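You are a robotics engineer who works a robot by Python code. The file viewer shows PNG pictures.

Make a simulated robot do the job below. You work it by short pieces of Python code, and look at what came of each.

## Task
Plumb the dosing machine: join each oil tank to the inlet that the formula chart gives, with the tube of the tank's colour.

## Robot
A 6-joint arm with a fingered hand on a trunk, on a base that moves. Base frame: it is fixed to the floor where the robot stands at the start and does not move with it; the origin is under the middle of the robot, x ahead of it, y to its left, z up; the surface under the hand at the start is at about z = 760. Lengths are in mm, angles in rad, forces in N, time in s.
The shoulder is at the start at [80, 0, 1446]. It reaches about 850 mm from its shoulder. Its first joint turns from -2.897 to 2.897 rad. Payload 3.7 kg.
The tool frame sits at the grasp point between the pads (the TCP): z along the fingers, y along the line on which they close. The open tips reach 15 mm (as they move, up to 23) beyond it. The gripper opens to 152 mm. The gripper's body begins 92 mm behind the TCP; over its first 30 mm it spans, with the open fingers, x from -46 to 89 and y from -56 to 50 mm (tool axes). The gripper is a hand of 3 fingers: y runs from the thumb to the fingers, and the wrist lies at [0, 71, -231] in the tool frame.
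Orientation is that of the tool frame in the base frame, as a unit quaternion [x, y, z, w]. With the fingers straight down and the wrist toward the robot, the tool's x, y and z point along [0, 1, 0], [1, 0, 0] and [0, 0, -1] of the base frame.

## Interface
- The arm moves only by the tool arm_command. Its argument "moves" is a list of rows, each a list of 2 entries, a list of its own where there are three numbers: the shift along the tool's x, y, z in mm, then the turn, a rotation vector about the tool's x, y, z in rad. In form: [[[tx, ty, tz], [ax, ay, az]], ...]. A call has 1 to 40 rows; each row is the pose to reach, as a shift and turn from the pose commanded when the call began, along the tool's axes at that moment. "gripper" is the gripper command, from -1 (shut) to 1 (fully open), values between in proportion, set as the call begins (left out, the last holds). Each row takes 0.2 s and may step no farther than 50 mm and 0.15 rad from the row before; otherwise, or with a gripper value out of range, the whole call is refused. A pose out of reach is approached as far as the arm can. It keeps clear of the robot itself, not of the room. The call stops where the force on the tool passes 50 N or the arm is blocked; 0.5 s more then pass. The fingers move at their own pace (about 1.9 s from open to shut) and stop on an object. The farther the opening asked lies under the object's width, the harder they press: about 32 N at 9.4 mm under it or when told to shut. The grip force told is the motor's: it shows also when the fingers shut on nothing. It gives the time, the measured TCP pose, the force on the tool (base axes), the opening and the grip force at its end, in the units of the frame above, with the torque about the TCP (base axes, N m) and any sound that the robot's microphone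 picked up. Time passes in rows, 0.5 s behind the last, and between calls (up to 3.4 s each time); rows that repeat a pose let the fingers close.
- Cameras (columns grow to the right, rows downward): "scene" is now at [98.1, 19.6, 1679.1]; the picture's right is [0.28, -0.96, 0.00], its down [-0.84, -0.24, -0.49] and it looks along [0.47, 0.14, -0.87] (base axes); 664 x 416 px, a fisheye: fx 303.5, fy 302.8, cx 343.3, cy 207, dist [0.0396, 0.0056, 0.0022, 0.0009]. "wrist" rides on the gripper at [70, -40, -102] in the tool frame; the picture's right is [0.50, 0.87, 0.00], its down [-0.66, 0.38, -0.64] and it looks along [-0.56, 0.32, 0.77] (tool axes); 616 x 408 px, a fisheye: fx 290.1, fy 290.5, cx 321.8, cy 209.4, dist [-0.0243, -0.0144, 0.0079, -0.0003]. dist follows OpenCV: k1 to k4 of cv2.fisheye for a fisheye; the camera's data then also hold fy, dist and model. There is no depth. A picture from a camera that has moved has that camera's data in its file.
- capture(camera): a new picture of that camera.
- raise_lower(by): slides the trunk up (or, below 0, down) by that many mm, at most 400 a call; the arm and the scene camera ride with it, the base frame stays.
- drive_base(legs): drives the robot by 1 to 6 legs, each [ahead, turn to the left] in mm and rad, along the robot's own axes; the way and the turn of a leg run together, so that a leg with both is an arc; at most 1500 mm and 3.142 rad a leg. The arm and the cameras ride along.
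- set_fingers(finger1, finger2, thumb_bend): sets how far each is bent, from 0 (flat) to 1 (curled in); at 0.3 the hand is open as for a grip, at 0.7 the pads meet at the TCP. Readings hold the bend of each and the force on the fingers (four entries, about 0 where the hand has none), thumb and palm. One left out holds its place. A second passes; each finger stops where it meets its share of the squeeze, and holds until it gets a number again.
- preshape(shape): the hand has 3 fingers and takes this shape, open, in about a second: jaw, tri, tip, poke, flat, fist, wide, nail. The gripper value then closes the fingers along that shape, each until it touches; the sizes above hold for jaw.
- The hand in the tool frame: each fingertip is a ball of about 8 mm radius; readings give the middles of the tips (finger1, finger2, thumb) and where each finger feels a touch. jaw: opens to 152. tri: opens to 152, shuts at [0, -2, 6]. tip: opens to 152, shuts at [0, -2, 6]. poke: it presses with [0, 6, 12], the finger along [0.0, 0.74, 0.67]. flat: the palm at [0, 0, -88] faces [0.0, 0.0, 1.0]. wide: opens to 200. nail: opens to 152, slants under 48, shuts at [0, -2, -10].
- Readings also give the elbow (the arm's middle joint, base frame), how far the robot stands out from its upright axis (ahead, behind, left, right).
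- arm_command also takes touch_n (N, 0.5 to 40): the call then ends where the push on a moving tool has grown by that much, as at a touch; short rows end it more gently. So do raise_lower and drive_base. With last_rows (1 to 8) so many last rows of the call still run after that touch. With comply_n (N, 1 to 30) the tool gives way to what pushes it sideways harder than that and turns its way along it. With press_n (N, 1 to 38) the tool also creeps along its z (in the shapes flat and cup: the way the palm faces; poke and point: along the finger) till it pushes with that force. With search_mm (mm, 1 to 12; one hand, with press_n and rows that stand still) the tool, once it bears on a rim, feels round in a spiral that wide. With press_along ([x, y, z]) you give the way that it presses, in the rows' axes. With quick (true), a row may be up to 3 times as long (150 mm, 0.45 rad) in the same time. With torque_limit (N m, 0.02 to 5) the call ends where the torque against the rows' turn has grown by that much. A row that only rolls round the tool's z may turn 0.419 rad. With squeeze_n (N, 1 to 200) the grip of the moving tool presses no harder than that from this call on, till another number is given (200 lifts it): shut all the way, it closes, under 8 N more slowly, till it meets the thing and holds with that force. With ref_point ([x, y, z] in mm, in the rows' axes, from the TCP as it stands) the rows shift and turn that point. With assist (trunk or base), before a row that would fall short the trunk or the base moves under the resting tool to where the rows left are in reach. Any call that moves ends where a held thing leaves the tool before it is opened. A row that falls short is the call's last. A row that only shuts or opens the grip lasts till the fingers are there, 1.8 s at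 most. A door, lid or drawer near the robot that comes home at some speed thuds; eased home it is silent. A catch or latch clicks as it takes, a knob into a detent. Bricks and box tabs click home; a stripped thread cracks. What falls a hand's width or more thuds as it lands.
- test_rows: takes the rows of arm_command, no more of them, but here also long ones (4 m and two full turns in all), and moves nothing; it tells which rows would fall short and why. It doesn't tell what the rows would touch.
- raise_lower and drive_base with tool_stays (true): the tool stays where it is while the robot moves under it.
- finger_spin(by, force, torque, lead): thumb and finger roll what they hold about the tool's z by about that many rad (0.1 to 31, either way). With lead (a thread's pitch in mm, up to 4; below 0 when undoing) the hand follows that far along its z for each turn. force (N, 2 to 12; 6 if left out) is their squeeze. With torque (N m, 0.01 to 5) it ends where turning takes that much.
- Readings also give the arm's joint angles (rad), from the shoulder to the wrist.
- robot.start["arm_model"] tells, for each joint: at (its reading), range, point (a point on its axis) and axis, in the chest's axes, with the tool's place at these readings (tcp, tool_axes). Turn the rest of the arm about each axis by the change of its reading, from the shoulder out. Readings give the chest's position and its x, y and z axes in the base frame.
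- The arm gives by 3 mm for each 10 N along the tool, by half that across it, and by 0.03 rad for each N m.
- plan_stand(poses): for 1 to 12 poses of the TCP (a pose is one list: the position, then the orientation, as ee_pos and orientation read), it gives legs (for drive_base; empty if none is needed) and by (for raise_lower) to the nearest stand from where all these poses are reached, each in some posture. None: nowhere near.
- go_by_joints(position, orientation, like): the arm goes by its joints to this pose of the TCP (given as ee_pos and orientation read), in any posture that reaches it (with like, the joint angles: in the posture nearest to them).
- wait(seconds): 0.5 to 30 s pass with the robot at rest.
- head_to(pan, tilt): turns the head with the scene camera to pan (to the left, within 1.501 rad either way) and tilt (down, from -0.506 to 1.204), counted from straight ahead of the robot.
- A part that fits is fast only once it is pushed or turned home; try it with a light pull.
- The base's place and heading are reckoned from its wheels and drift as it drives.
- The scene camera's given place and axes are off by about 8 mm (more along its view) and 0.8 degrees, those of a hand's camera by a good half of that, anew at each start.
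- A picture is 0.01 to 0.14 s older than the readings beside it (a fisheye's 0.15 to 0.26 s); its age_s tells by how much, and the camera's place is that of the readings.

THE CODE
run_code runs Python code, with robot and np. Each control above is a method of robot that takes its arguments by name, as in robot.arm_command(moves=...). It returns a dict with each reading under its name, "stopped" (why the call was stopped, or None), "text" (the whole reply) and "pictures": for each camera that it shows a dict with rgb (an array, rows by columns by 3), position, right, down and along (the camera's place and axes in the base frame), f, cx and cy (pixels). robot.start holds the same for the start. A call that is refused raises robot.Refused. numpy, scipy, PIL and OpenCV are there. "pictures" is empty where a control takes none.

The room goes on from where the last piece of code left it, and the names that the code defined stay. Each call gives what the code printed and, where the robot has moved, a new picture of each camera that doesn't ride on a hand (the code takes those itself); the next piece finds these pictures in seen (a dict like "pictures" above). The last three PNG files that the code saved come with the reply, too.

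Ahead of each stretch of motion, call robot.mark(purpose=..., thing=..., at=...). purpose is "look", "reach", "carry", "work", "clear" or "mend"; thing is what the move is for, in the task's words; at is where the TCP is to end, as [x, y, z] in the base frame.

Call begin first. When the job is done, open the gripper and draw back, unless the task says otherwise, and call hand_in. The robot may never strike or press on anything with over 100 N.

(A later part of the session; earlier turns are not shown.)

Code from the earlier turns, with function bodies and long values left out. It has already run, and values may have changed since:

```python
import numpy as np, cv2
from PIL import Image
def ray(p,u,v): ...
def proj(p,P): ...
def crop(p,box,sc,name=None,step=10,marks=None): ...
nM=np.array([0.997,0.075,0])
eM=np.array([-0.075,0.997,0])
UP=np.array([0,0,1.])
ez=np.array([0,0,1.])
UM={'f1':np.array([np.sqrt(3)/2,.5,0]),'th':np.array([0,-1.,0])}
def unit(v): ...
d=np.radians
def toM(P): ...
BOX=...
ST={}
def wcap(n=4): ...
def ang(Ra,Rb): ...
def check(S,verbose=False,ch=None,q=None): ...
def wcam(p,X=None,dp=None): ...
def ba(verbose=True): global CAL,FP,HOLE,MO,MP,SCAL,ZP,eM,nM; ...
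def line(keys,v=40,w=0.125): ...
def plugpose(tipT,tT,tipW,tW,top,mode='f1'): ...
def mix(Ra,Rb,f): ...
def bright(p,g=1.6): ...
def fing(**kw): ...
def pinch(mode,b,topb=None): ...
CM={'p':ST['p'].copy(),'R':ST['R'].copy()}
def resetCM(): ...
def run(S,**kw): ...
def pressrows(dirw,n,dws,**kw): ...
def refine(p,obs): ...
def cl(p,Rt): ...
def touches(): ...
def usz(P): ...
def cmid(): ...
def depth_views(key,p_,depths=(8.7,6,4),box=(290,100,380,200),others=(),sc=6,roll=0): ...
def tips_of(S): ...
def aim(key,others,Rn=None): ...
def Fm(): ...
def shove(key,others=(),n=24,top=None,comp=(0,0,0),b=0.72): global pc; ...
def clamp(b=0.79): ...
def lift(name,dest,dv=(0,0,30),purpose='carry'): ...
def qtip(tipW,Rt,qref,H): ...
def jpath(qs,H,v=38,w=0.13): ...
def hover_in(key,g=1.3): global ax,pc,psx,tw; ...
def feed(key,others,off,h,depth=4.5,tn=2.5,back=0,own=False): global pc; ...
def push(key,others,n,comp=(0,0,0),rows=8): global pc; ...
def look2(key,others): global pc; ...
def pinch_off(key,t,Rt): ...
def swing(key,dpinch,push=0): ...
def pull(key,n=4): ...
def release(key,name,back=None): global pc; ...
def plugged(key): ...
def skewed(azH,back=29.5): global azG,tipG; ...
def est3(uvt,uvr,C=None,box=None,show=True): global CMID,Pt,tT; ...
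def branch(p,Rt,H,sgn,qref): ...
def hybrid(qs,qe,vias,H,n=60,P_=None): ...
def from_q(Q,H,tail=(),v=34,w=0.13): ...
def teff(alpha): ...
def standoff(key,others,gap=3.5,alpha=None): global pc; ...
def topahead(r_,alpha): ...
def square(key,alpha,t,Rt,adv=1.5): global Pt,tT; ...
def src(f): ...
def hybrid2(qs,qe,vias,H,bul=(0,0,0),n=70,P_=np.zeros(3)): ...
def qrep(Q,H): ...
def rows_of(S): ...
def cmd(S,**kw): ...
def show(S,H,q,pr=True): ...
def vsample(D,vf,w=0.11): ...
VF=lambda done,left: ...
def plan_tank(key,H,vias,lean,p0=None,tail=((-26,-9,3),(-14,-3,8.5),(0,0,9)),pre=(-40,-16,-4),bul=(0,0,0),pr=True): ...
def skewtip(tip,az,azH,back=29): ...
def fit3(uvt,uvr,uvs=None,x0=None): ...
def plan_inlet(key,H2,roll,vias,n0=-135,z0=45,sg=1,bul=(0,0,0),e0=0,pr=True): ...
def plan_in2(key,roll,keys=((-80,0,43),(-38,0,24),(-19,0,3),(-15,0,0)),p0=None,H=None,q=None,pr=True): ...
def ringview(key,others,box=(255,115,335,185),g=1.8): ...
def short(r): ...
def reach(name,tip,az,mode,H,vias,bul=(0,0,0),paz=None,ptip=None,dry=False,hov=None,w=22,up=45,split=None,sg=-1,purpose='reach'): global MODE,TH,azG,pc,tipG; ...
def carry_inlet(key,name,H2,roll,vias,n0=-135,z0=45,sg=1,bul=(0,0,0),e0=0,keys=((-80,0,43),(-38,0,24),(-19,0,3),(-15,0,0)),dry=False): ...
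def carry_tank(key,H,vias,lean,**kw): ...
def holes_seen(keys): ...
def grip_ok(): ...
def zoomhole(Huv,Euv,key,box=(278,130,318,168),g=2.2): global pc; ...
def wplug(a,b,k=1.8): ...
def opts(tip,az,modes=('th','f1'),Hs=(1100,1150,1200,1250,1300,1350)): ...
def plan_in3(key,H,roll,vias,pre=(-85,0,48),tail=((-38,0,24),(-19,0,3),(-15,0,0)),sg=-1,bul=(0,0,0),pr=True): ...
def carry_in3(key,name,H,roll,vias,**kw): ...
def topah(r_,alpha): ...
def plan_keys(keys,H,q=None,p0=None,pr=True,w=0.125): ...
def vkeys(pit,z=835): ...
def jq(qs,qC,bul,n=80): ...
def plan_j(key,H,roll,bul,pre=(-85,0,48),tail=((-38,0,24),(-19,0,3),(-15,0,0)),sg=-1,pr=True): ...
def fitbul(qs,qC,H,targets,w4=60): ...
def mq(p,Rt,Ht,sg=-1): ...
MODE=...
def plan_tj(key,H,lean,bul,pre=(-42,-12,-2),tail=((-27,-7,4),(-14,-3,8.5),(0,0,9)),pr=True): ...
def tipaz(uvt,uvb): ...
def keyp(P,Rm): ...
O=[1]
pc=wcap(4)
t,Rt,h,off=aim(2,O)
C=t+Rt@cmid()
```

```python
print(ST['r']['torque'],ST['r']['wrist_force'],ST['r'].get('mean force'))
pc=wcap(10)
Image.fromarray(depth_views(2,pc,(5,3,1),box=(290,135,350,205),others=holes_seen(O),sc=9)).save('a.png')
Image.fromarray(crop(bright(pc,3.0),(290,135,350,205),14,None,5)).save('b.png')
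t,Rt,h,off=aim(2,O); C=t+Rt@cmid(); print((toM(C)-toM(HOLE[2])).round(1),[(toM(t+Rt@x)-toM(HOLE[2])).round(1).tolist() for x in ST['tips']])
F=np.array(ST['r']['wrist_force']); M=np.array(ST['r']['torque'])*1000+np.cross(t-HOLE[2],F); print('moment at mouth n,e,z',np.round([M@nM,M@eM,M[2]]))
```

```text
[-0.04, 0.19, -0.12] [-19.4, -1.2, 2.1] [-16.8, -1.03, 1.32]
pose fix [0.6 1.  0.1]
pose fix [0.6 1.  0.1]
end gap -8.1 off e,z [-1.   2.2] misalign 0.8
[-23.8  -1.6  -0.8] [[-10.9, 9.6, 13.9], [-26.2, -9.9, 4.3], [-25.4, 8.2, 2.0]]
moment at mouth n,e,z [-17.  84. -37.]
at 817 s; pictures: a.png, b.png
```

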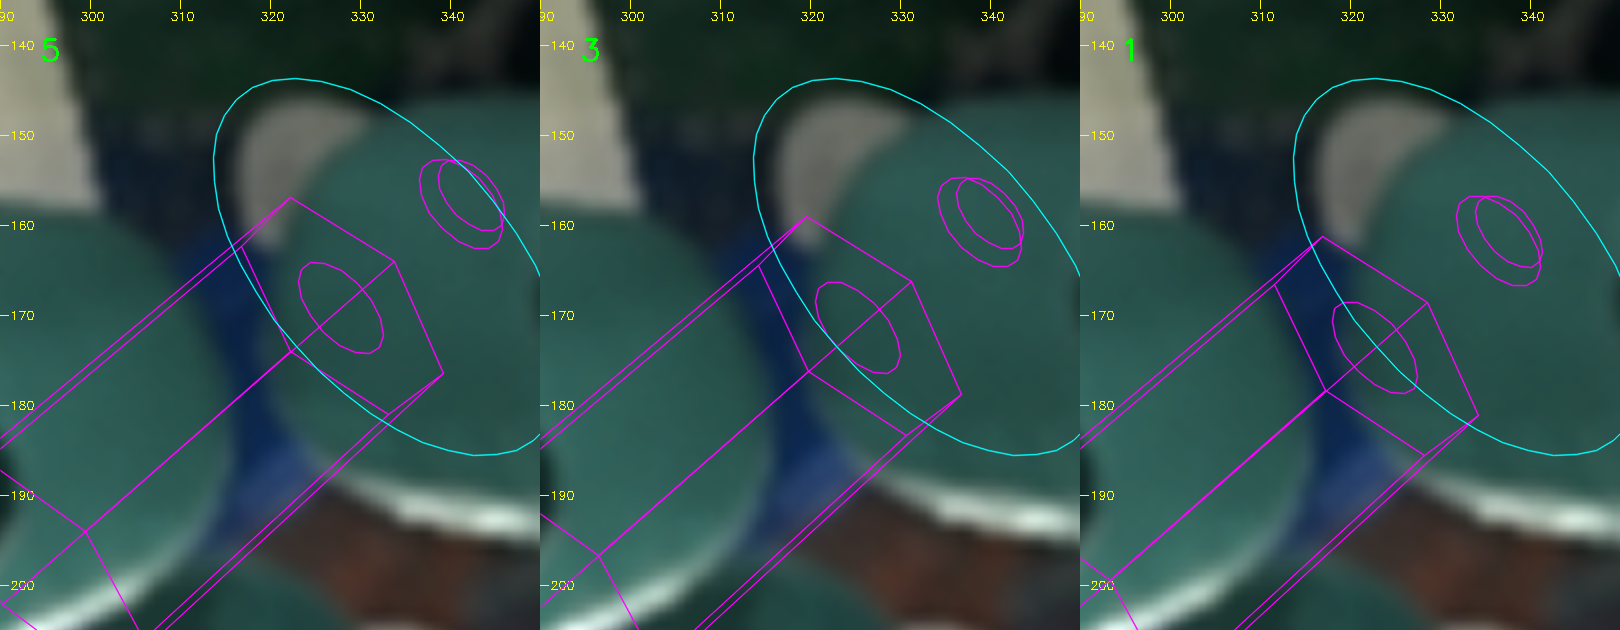

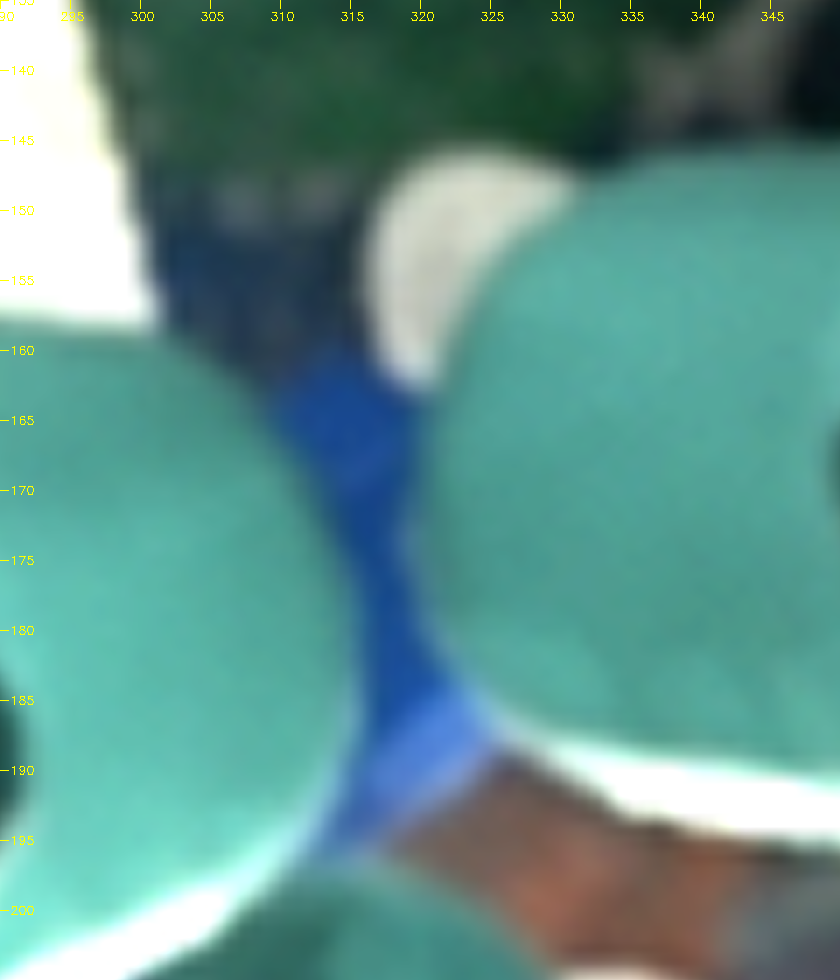

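```python
def moment(key):
    F=np.array(ST['r']['wrist_force']); M=np.array(ST['r']['torque'])*1000+np.cross(ST['p']-HOLE[key],F); print('moment at mouth n,e,z',np.round([M@nM,M@eM,M[2]]),'mean F',ST['r'].get('mean force'),'pinch',round(np.linalg.norm(ST['tips'][1]-ST['tips'][2]),1))
r=push(2,O,11,comp=UP*1.6+eM*0.7); moment(2)
Image.fromarray(depth_views(2,pc,(8.7,5,1),box=(290,135,350,205),others=holes_seen(O),sc=9)).save('a.png')
```

```text
p[738.1, 199.7, 944.8] F[-11.8, -0.6, -0.2] ff[0.1, 20.8, 20.5]
1 touch u,s,z [-0.  -4.5  4.4] | 6.3 world [ 2.2  3.8 -4.5]
2 touch u,s,z [-4.1  3.5  4.8] | 7.2 world [ 1.8 -5.2 -4.7]
moved n,e,z [-0.7 -0.4  0.8] F [-11.8   0.4  -0.2]
pose fix [1.  1.4 0.3]
end gap -7.5 off e,z [-1.7  0.8] misalign 0.6
moment at mouth n,e,z [ 28.  27. -37.] mean F [-10.79, -1.02, -0.21] pinch 18.3
pose fix [1.  1.4 0.3]
at 819 s; pictures: scene, a.png
```

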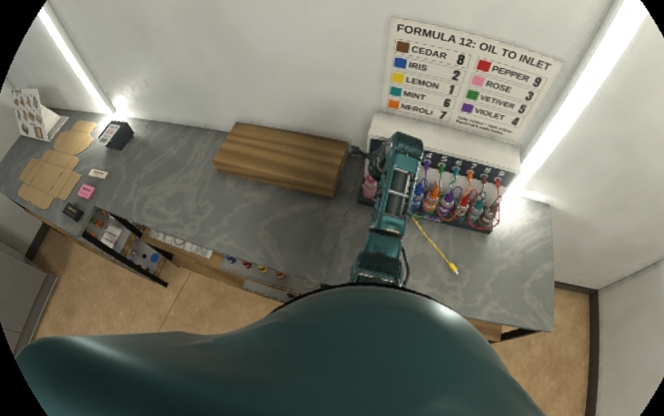

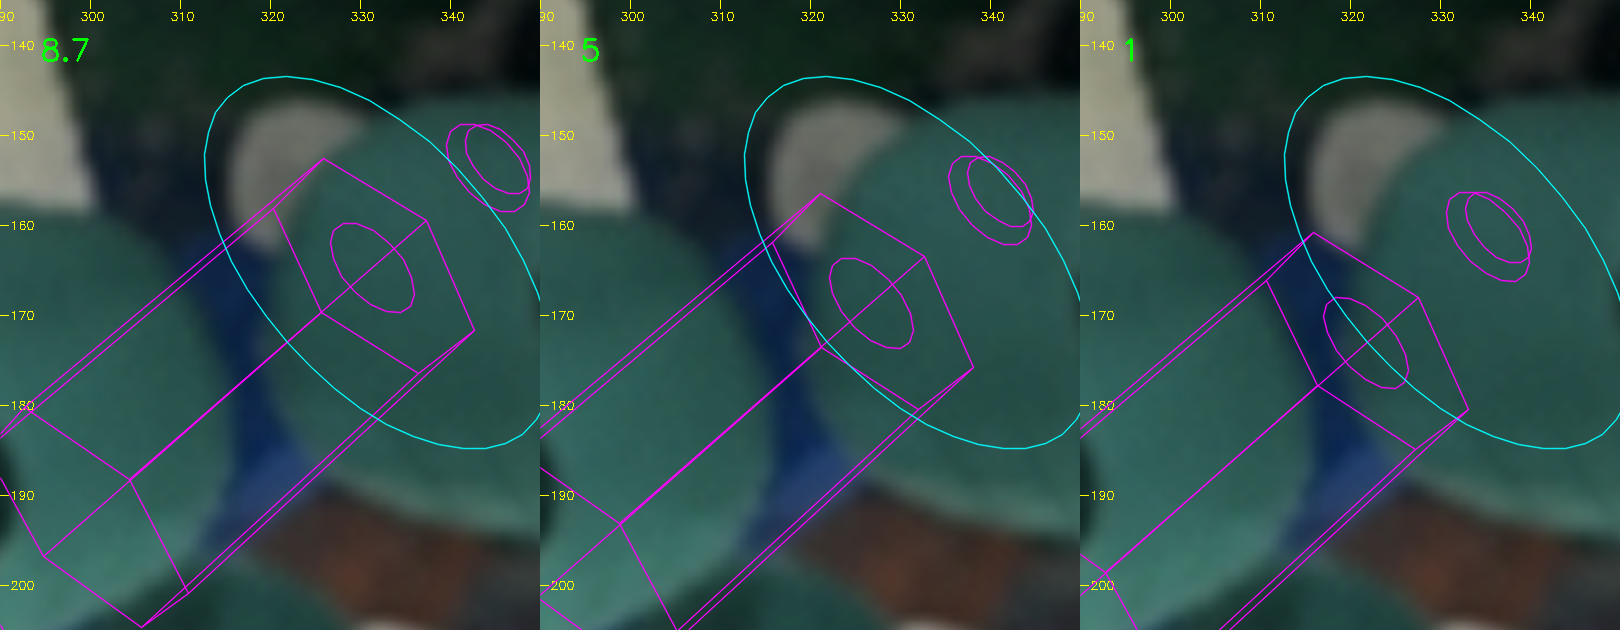

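```python
c=wcam(pc); print('LOS',(ray(c,315,180)@np.array([nM,eM,UP]).T).round(2))
robot.mark(purpose='mend',thing='blue tube: straighten the cocked plug in inlet 2',at=(ST['p']+UP*3+eM*2+nM*4).round().tolist())
fing(finger1=0.695); touches(); print(usz(ST['tips'][0]))
a=nM; resetCM(); p_b=ST['p'].copy(); comp=UP*3.0+eM*2.2
r=pressrows(a,8,[comp*min(1,k/8) for k in range(1,11)]); touches(); print('moved n,e,z',(toM(ST['p'])-toM(p_b)).round(1),'F',Fm()); moment(2)
pc=wcap(6); t,Rt,h,off=aim(2,O); print([(toM(t+Rt@x)-toM(HOLE[2])).round(1).tolist() for x in ST['tips']])
Image.fromarray(depth_views(2,pc,(8.7,5,1),box=(285,135,345,205),others=holes_seen(O),sc=9)).save('a.png')
Image.fromarray(crop(bright(pc,2.5),(250,125,360,235),8)).save('b.png')
```

```text
LOS [ 0.48 -0.66 -0.59]
p[738.1, 199.6, 944.9] F[-10.7, -0.6, 0.7] ff[0.1, 20.7, 20.6]
1 touch u,s,z [-0.  -4.6  4.1] | 6.2 world [ 2.   4.  -4.3]
2 touch u,s,z [-3.2  3.5  5.6] | 7.3 world [ 2.9 -4.8 -4.7]
[ 9.4 -0.1  7.3]
p[740.1, 201.2, 945.2] F[-7.8, -1.3, -1.4] ff[0.0, 21.3, 19.5]
1 touch u,s,z [-1.2 -4.4  5. ] | 6.8 world [ 1.9  3.2 -5.6]
2 touch u,s,z [-4.9  3.4  5.3] | 7.9 world [ 1.6 -5.4 -5.6]
moved n,e,z [2.1 1.4 0.3] F [-7.9 -0.6 -1.4]
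moment at mouth n,e,z [-17.  47. -55.] mean F [-6.81, -2.3, -2.03] pinch 20.0
pose fix [0.6 1.  0.1]
end gap -9.4 off e,z [-1.9 -0.2] misalign 0.7
[[-12.5, 8.2, 12.0], [-24.2, -9.8, 7.4], [-24.4, 10.0, 4.3]]
pose fix [0.6 1.  0.1]
at 822 s; pictures: scene, a.png, b.png
```

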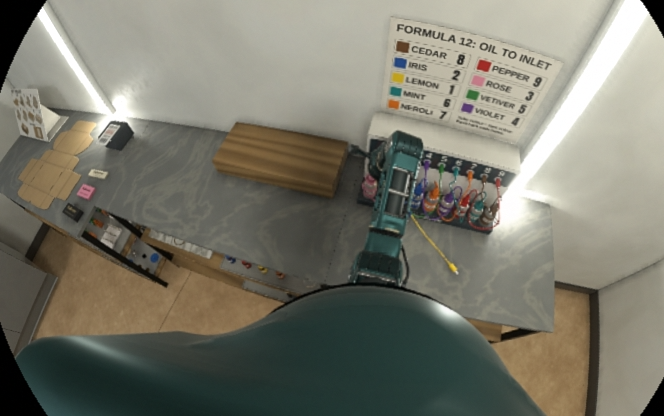

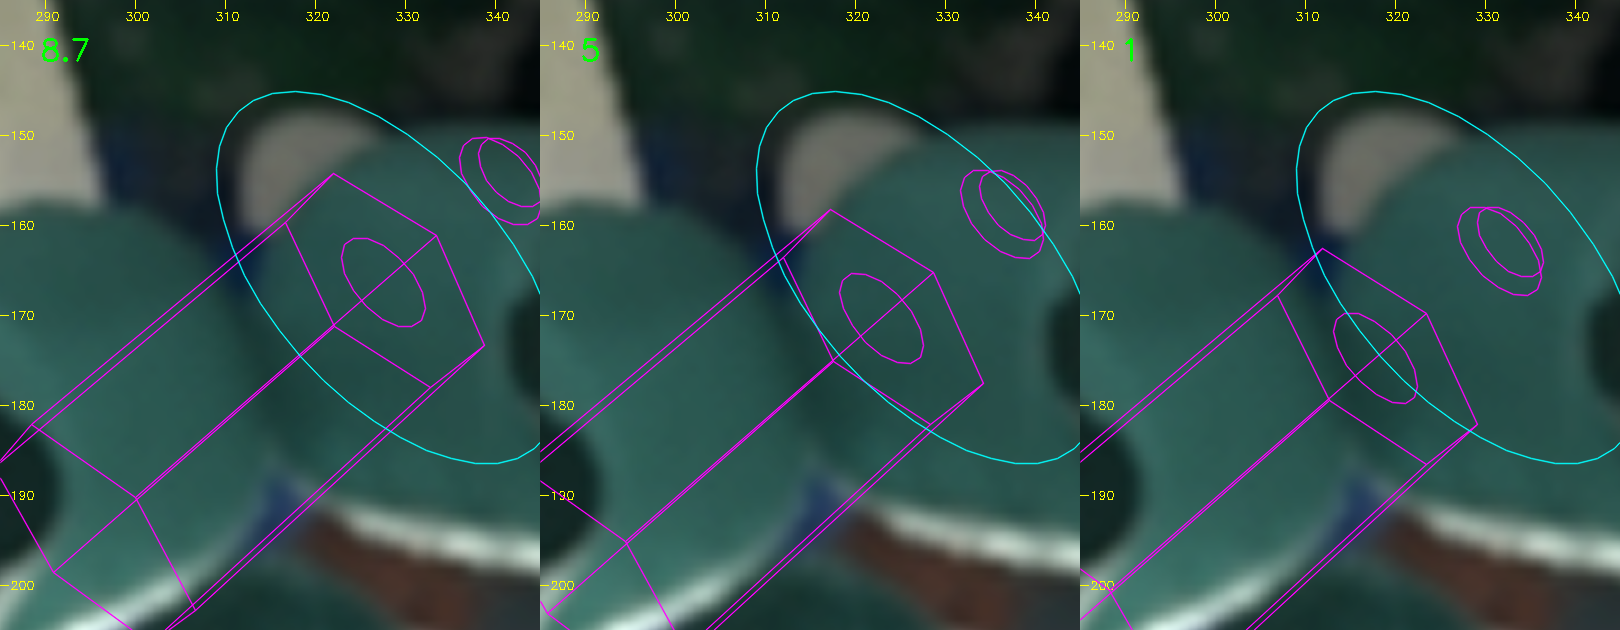

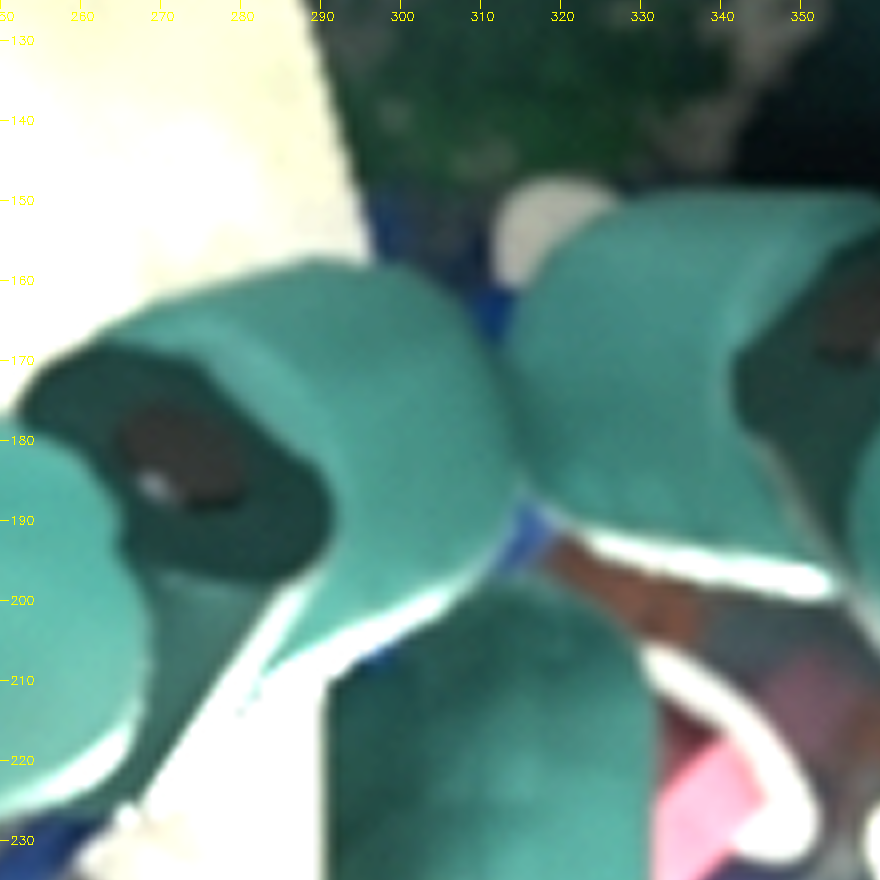

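```python
robot.mark(purpose='mend',thing='blue tube: grip the plug anew in inlet 2',at=(ST['p']-nM*7-UP*4).round().tolist())
pinch(MODE,0.64); touches(); resetCM()
pc=wcap(6); t,Rt,h,off=aim(2,O); print([(toM(t+Rt@x)-toM(HOLE[2])).round(1).tolist() for x in ST['tips']])
Image.fromarray(depth_views(2,pc,(5,3,1),box=(265,135,345,225),others=holes_seen(O),sc=7)).save('a.png')
Image.fromarray(crop(bright(pc,2.5),(250,125,360,235),8)).save('b.png')
```

```text
p[744.3, 203.4, 948.5] F[-0.8, -0.3, -0.1] ff[1.7, 0.0, 0.0]
0 touch u,s,z [23.9  1.4 -7.8] | 25.2 world [ 9.3  8.9 21.7]
pose fix [ 0.1  0.9 -0.3]
end gap -13.4 off e,z [-4.1 -3.5] misalign 0.2
[[-9.7, 10.7, 16.6], [-21.3, -12.5, 9.5], [-25.3, 18.1, 1.0]]
pose fix [ 0.1  0.9 -0.3]
at 823 s; pictures: scene, a.png, b.png
```

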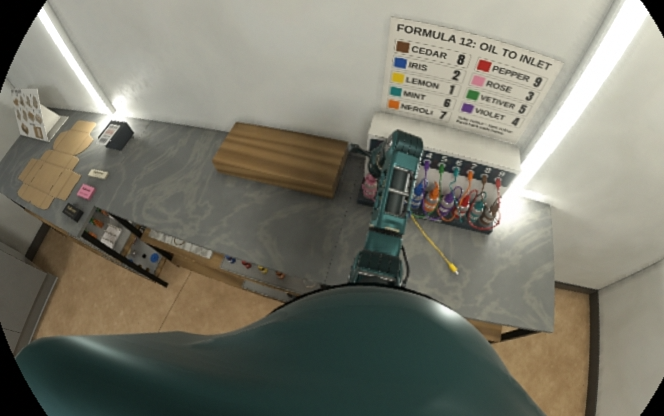

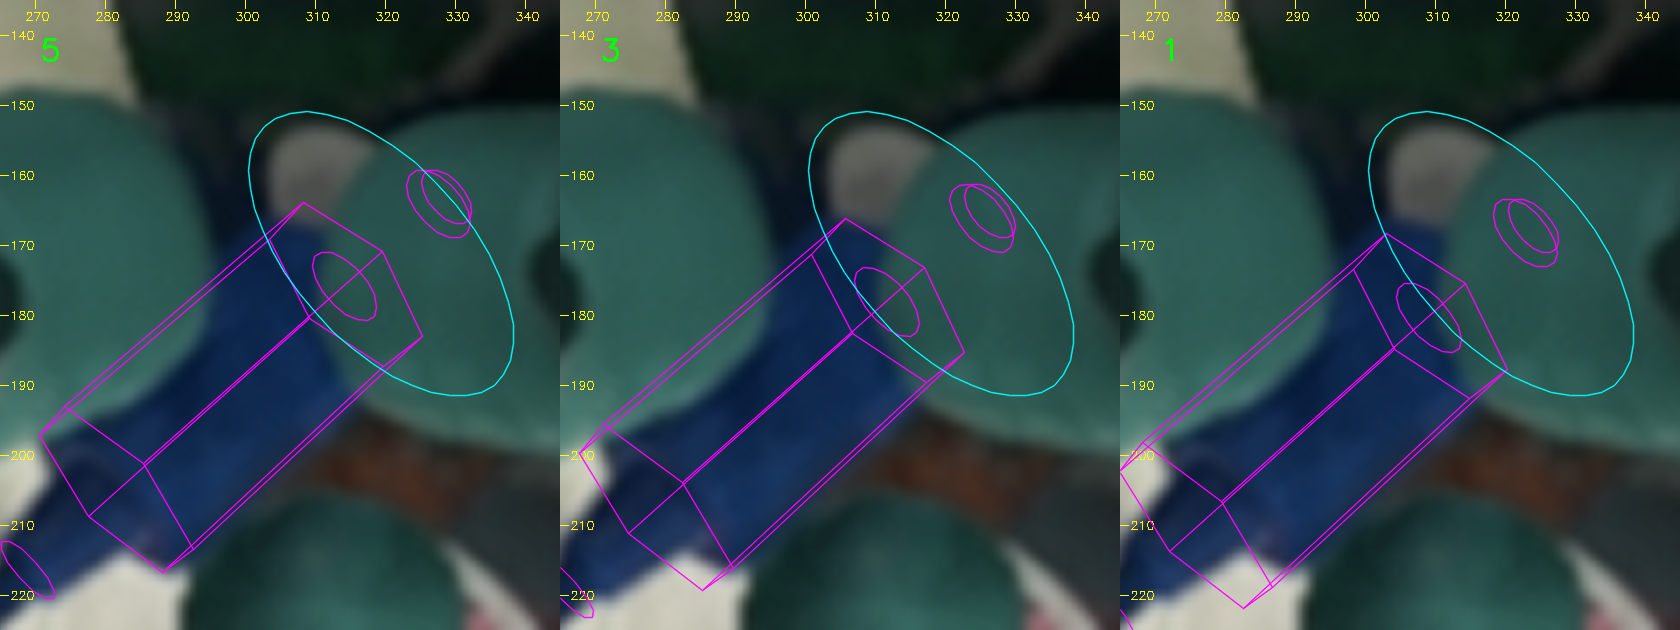

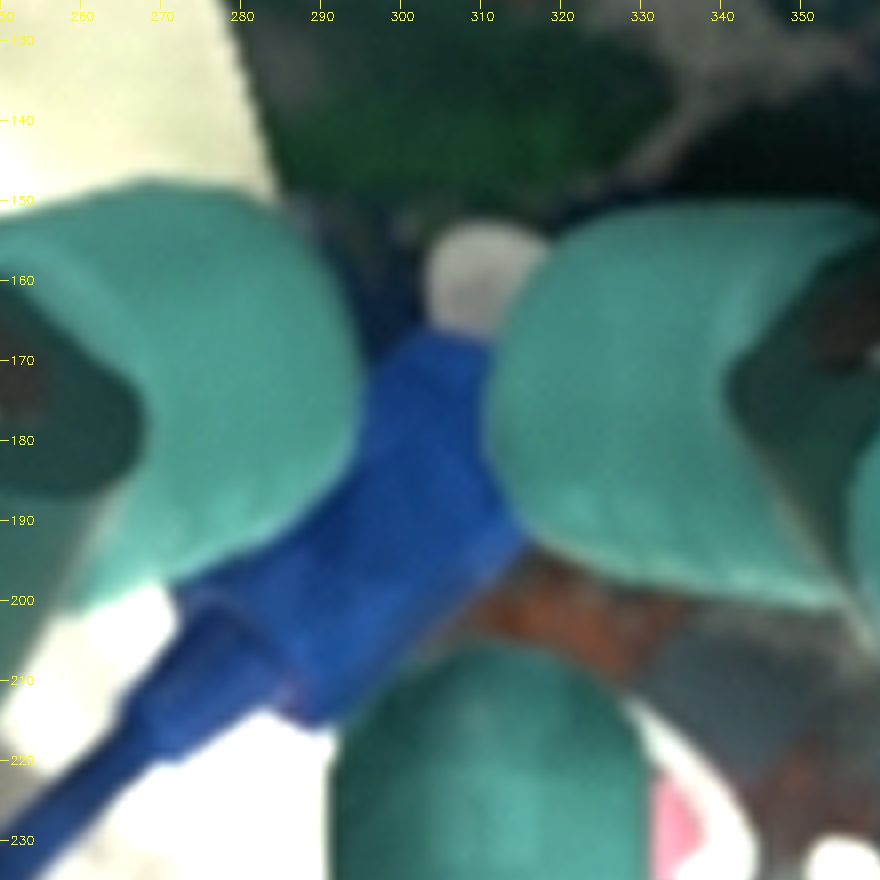

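```python
u=UM['f1']; s_=np.cross(ez,u); Cn=u*-7.0+ez*5.3; al=d(34); tn_=unit(u*np.sin(al)+ez*np.cos(al)+s_*0.03); Pn=Cn+tn_*28.5
pg_,Rg_=plugpose(Pn,tn_,HOLE[2]+nM*4.5,nM,UP*np.cos(d(27))+eM*np.sin(d(27)),'f1')
print('move',(toM(pg_)-toM(t)).round(1),'turn',np.degrees(ang(Rg_,Rt)).round(1),mq(pg_,Rg_,ST['ch'][2]),cl(pg_,Rg_),cl(pg_+nM*5,Rg_))
for k in (0,.25,.5,.75,1):
    p_=t+(pg_-t)*k; R_=mix(Rt,Rg_,k); print(k,[(toM(p_+R_@x)-toM(HOLE[2])).round(1).tolist() for x in ST['tips']])
```

```text
move [-4.1 -4.1 -5.6] turn 11.2 (np.float64(1377.9), 0.6, 1.53, 6) {'p_yellow': (6.2, 10), 'p_pink': (7.5, 12), 'p_3': (8.7, 5)} {'body': (3.9, 0), 'p_pink': (6.3, 12), 'p_3': (6.7, 5)}
0 [[-9.7, 10.7, 16.6], [-21.3, -12.5, 9.5], [-25.3, 18.1, 1.0]]
0.25 [[-10.8, 9.6, 15.6], [-22.4, -13.6, 8.5], [-25.7, 16.9, -0.8]]
0.5 [[-12.0, 8.5, 14.6], [-23.6, -14.7, 7.4], [-26.0, 15.6, -2.6]]
0.75 [[-13.1, 7.5, 13.5], [-24.9, -15.7, 6.4], [-26.4, 14.4, -4.4]]
1 [[-14.3, 6.4, 12.5], [-26.1, -16.8, 5.4], [-26.7, 13.1, -6.1]]
at 823 s; pictures: none, as the robot has not moved
```

```python
print([usz(x).tolist() for x in ST['tips']],usz(0.5*(ST['tips'][1]+ST['tips'][2])),(toM(pg_+Rg_@Cn)-toM(HOLE[2])).round(1))
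resetCM(); dp=CM['p']-t; dR=CM['R']@Rt.T
T=[(t+(pg_-t)*k-nM*1.5*np.sin(np.pi*k)+dp,dR@mix(Rt,Rg_,k)) for k in(.15,.4,.7,.92,1)]
cmd(T,touch_n=4); touches()
pc=wcap(4); t,Rt=refine(pc,holes_seen(O)); print('pinch centre',(toM(t+Rt@Cn)-toM(HOLE[2])).round(1),[(toM(t+Rt@x)-toM(HOLE[2])).round(1).tolist() for x in ST['tips']])
Image.fromarray(depth_views(2,pc,(5.5,4.5,3),box=(265,135,345,225),others=holes_seen(O),sc=7)).save('a.png')
```

```text
[[10.0, -0.0, 5.5], [-10.5, 17.4, 4.5], [-8.0, -14.5, 3.3]] [-9.3  1.4  3.9] [-24.   0.   0.]
p[739.7, 199.4, 943.8] F[0.1, 0.0, -0.2] ff[0.0, 0.0, 0.0]
no touch
pinch centre [-24.4  -0.6   1. ] [[-14.7, 5.9, 13.5], [-24.9, -16.8, 6.7], [-26.2, 12.9, -9.1]]
at 825 s; pictures: scene, a.png
```

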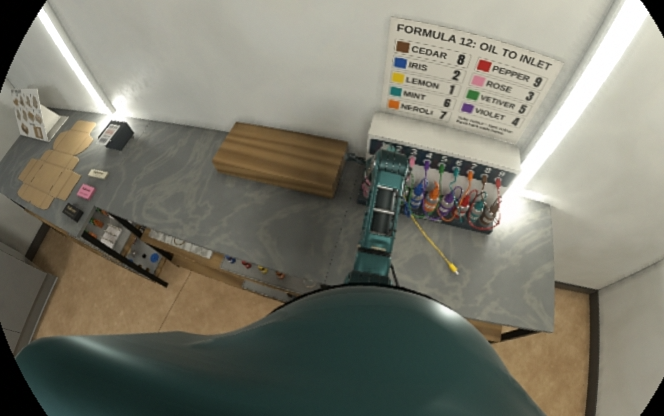

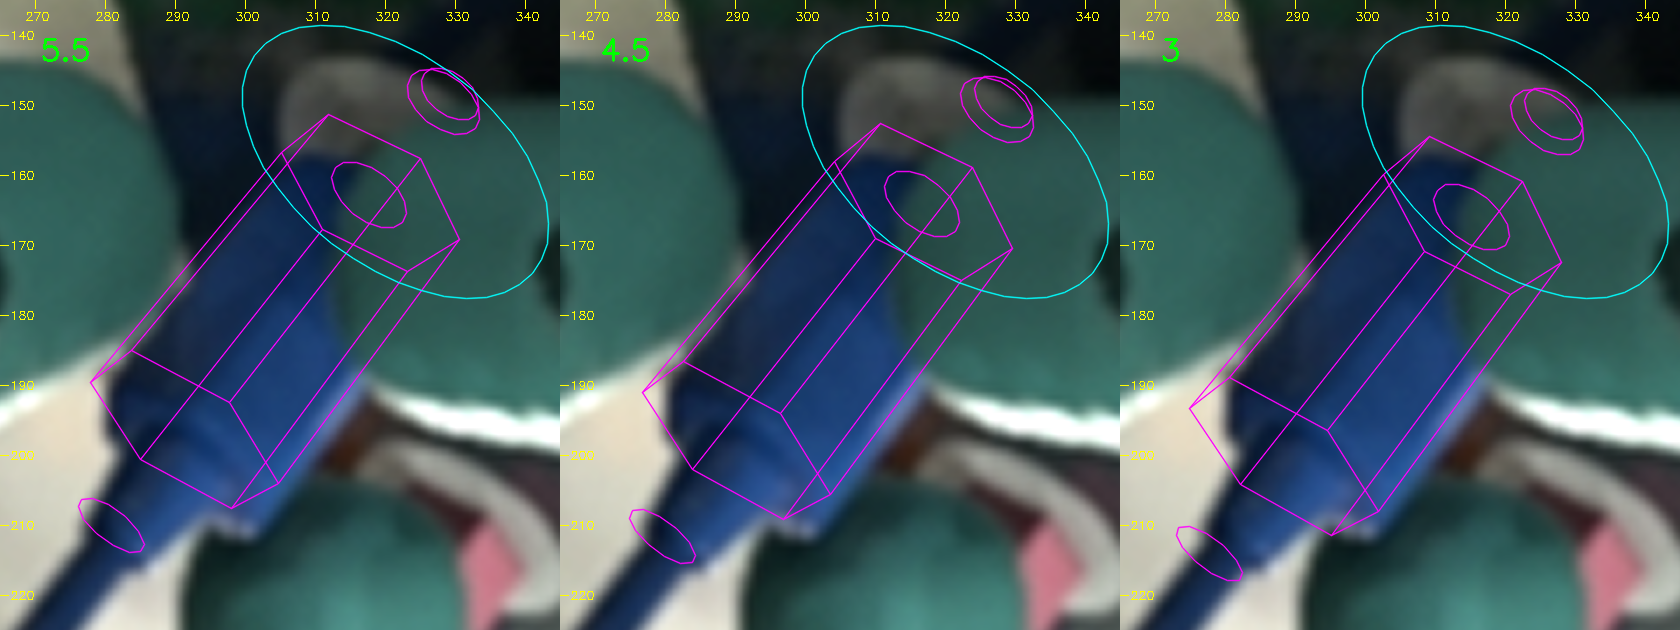

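```python
robot.mark(purpose='work',thing='blue tube into inlet 2',at=(ST['p']+nM*4.5).round().tolist())
pinch(MODE,0.81,0.682); touches(); CMID=Cn.copy(); tT=tn_.copy(); Pt=Pn.copy(); dd_=np.linalg.norm(ST['tips'][1]-ST['tips'][2]); print(dd_,usz(cmid()),Fm())
if dd_>20:
    r=push(2,O,18); moment(2)
```

```text
p[739.3, 202.5, 942.3] F[-1.4, 4.3, -0.1] ff[0.1, 17.4, 22.7]
1 touch u,s,z [ 0.5 -5.  -0.9] | 5.1 world [-1.1  4.8 -1.4]
2 touch u,s,z [-0.6  4.2  1.4] | 4.5 world [ 1.4 -4.2  0.7]
23.318662054243163 [-6.2  5.5  4.6] [-1.   4.4 -0.1]
p[741.0, 202.0, 940.2] F[-18.4, 3.8, 0.3] ff[0.0, 18.4, 25.3]
1 touch u,s,z [ 0.6 -4.4 -0.5] | 4.4 world [-0.6  4.2 -1.2]
2 touch u,s,z [-0.4  4.7  0.9] | 4.8 world [ 1.1 -4.5  1.3]
moved n,e,z [ 1.7 -0.6 -2.1] F [-18.    5.4   0.3]
pose fix [0.8 1.1 0.2]
end gap -9.4 off e,z [-3.3  3.2] misalign 1.1
moment at mouth n,e,z [  -2.  -38. -144.] mean F [-13.72, 3.41, -0.11] pinch 22.5
at 828 s; pictures: scene, a.png
```

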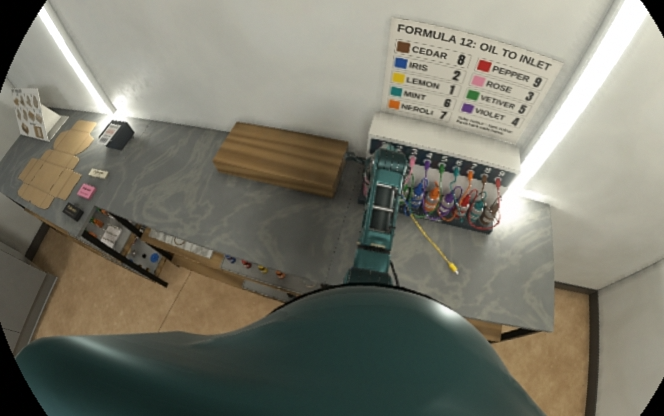

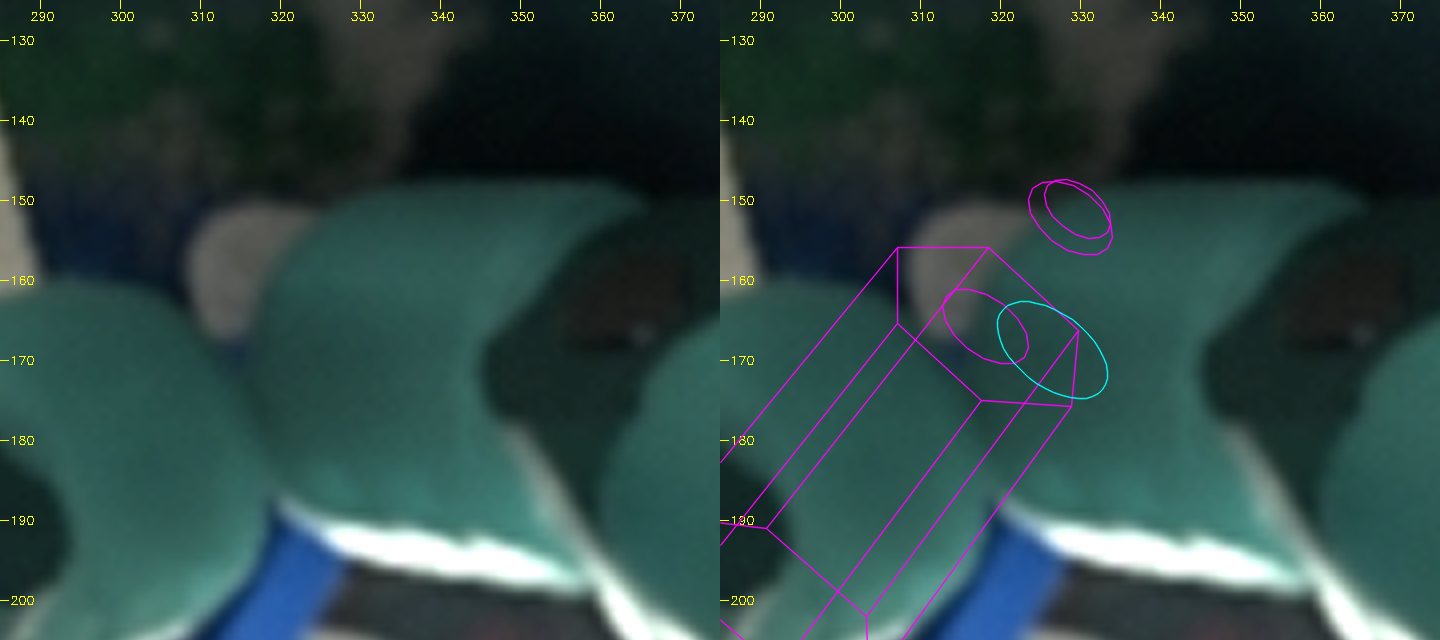

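```python
r=push(2,O,16,comp=eM*3.4-UP*0.6,rows=9); moment(2)
```

```text
p[740.5, 203.6, 939.8] F[-15.4, -0.2, 0.0] ff[0.0, 18.6, 21.2]
1 touch u,s,z [ 2.4 -3.5 -0.9] | 4.3 world [0.2 4.2 0.7]
2 touch u,s,z [-2.5  5.5  3.4] | 6.9 world [ 2.1 -6.5 -1.2]
moved n,e,z [-0.4  1.6 -0.4] F [-15.4   1.1   0. ]
pose fix [0.9 1.2 0.2]
end gap -9.6 off e,z [-5.   3.6] misalign 1.0
moment at mouth n,e,z [ -3. -44. -44.] mean F [-15.35, 0.44, -0.06] pinch 23.2
at 830 s; pictures: scene, a.png
```

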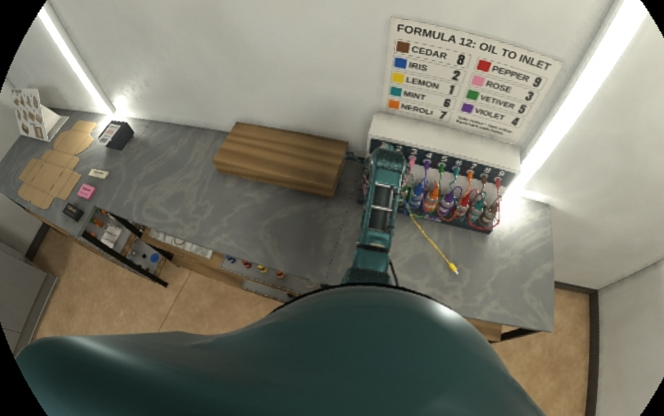

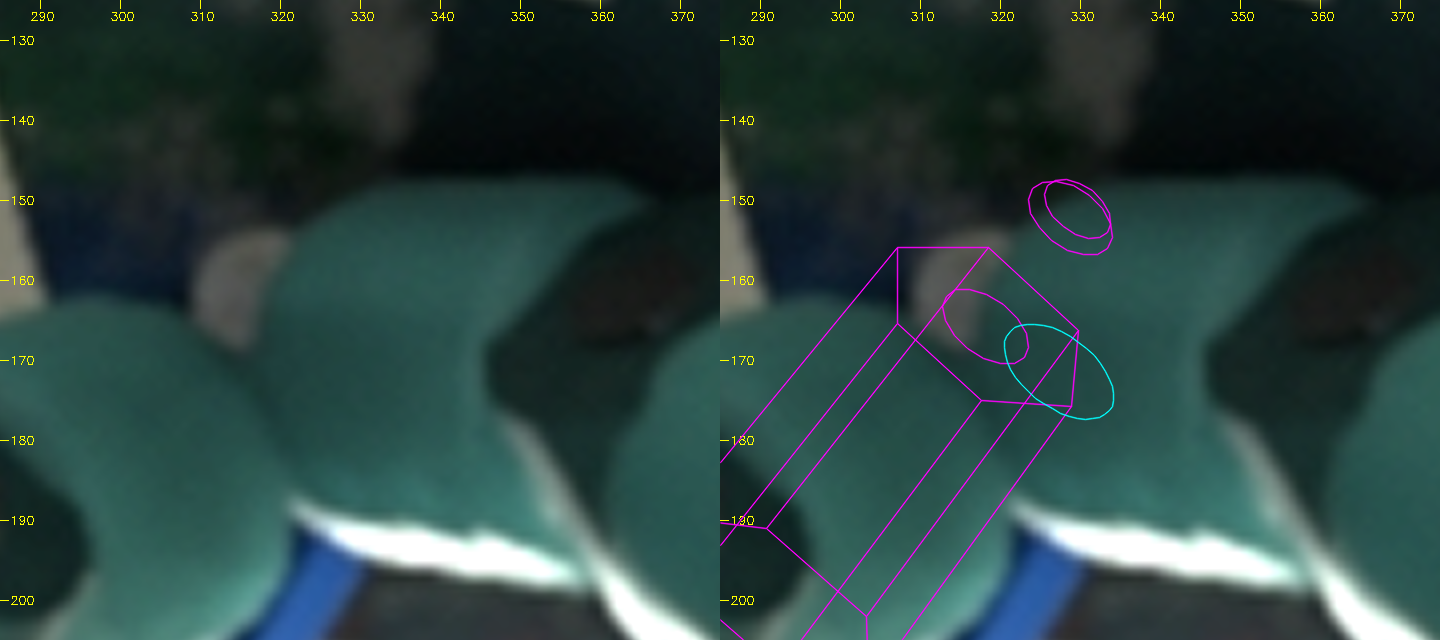

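```python
r=push(2,O,22,comp=eM*1.0-UP*0.7,rows=9); moment(2)
```

```text
p[745.8, 204.2, 939.9] F[-21.6, -0.9, -1.2] ff[14.9, 18.6, 22.0] HEARD snap
0 touch u,s,z [3.3 3.5 4.1] | 6.3 world [ 5.6 -2.4  1.8]
1 touch u,s,z [ 2.5 -4.6 -0.7] | 5.3 world [0.3 5.3 0.2]
2 touch u,s,z [-0.9  4.9  2.8] | 5.7 world [ 2.4 -5.2  0. ]
moved n,e,z [5.3 0.1 0.1] F [-21.6   0.9  -1.2]
pose fix [ 0.5  1.  -0.1]
end gap -13.8 off e,z [-5.6  3.7] misalign 0.8
moment at mouth n,e,z [  -4. -250.   55.] mean F [-20.64, -0.87, 0.2] pinch 24.1
at 832 s; pictures: scene, a.png
```

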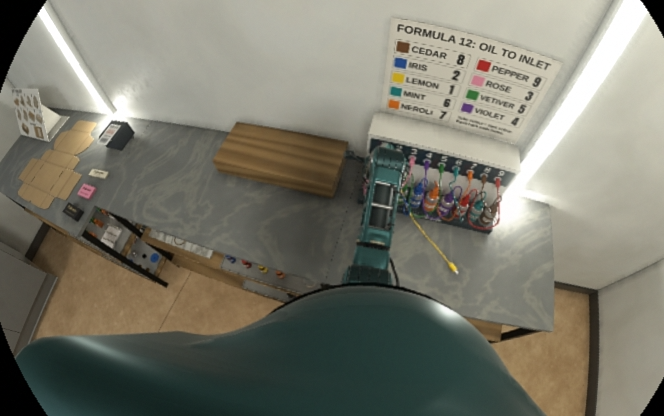

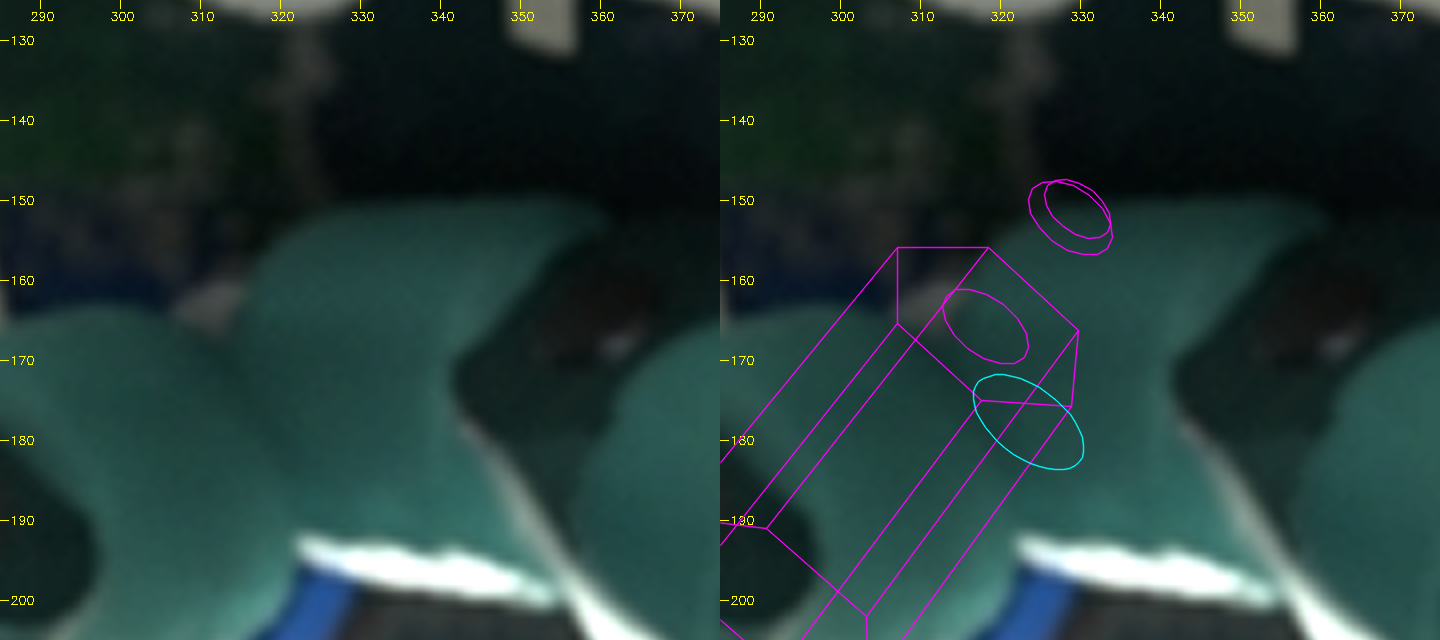

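```python
ok=pull(2); touches(); print(ok,ST['r']['bend'],cl(ST['p'],ST['R']),Fm())
```

```text
p[744.1, 205.7, 941.5] F[5.7, 3.3, 0.9] ff[0.1, 17.0, 19.1]
pull moved 1.6 F along 6.0
1 touch u,s,z [ 2.5 -4.8 -1. ] | 5.5 world [-0.1  5.5  0.3]
2 touch u,s,z [-2.   4.   1.8] | 4.8 world [ 0.9 -4.7 -0.6]
True [0.68, 0.63, 0.7] {'p_pink': (3.0, 12), 'body': (4.7, 0), 'p_yellow': (9.8, 10)} [6.  2.8 0.9]
at 833 s; pictures: scene
```

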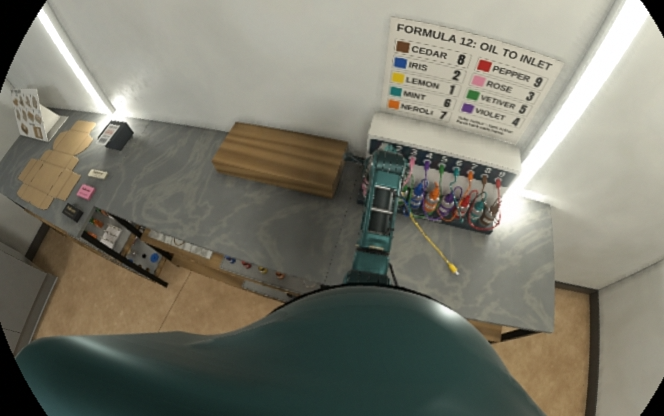

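```python
a=nM; w=unit(ST['R']@UM[MODE]-a*((ST['R']@UM[MODE])@a)); back=w*50-a*45-eM*8
robot.mark(purpose='clear',thing='blue tube at inlet 2',at=(ST['p']+back).round().tolist())
fing(finger2=0.6,thumb_bend=0.66); touches(); resetCM(); R_=ST['R'].copy(); p_=ST['p'].copy(); BOX.pop('p_2',None)
S=line([(p_-a*10+w*12-eM*2,R_),(p_+back,R_)],v=25); check(S); run(S,touch_n=None) if False else run(S); plugged(2)
pc=wcap(3); c=wcam(pc); u_,v_=proj(c,HOLE[2]-a*12).round()
Image.fromarray(depth_views(2,pc,(8.7,5.5),box=(u_-45,v_-45,u_+45,v_+45),others=holes_seen([1]),sc=7)).save('a.png')
Image.fromarray(cv2.resize(bright(pc,1.2)['rgb'],None,fx=1.6,fy=1.6,interpolation=cv2.INTER_CUBIC)).save('b.png'); print(ST['q'])
```

```text
p[740.5, 202.9, 941.9] F[-0.6, 1.1, -1.2] ff[0.0, 0.1, 0.0]
no touch
rows 5 margin 0.39 clear 10.9 dq 0.08 q end [-0.138  0.265  0.     1.83   0.156 -1.613  0.767]
p[696.3, 214.5, 987.3] F[-0.3, -0.1, -1.1] ff[0.1, 0.0, 0.1]
pose fix [-1.1 -0.1 -1.3]
[-0.14   0.267  0.     1.829  0.155 -1.614  0.768]
at 836 s; pictures: scene, a.png, b.png
```

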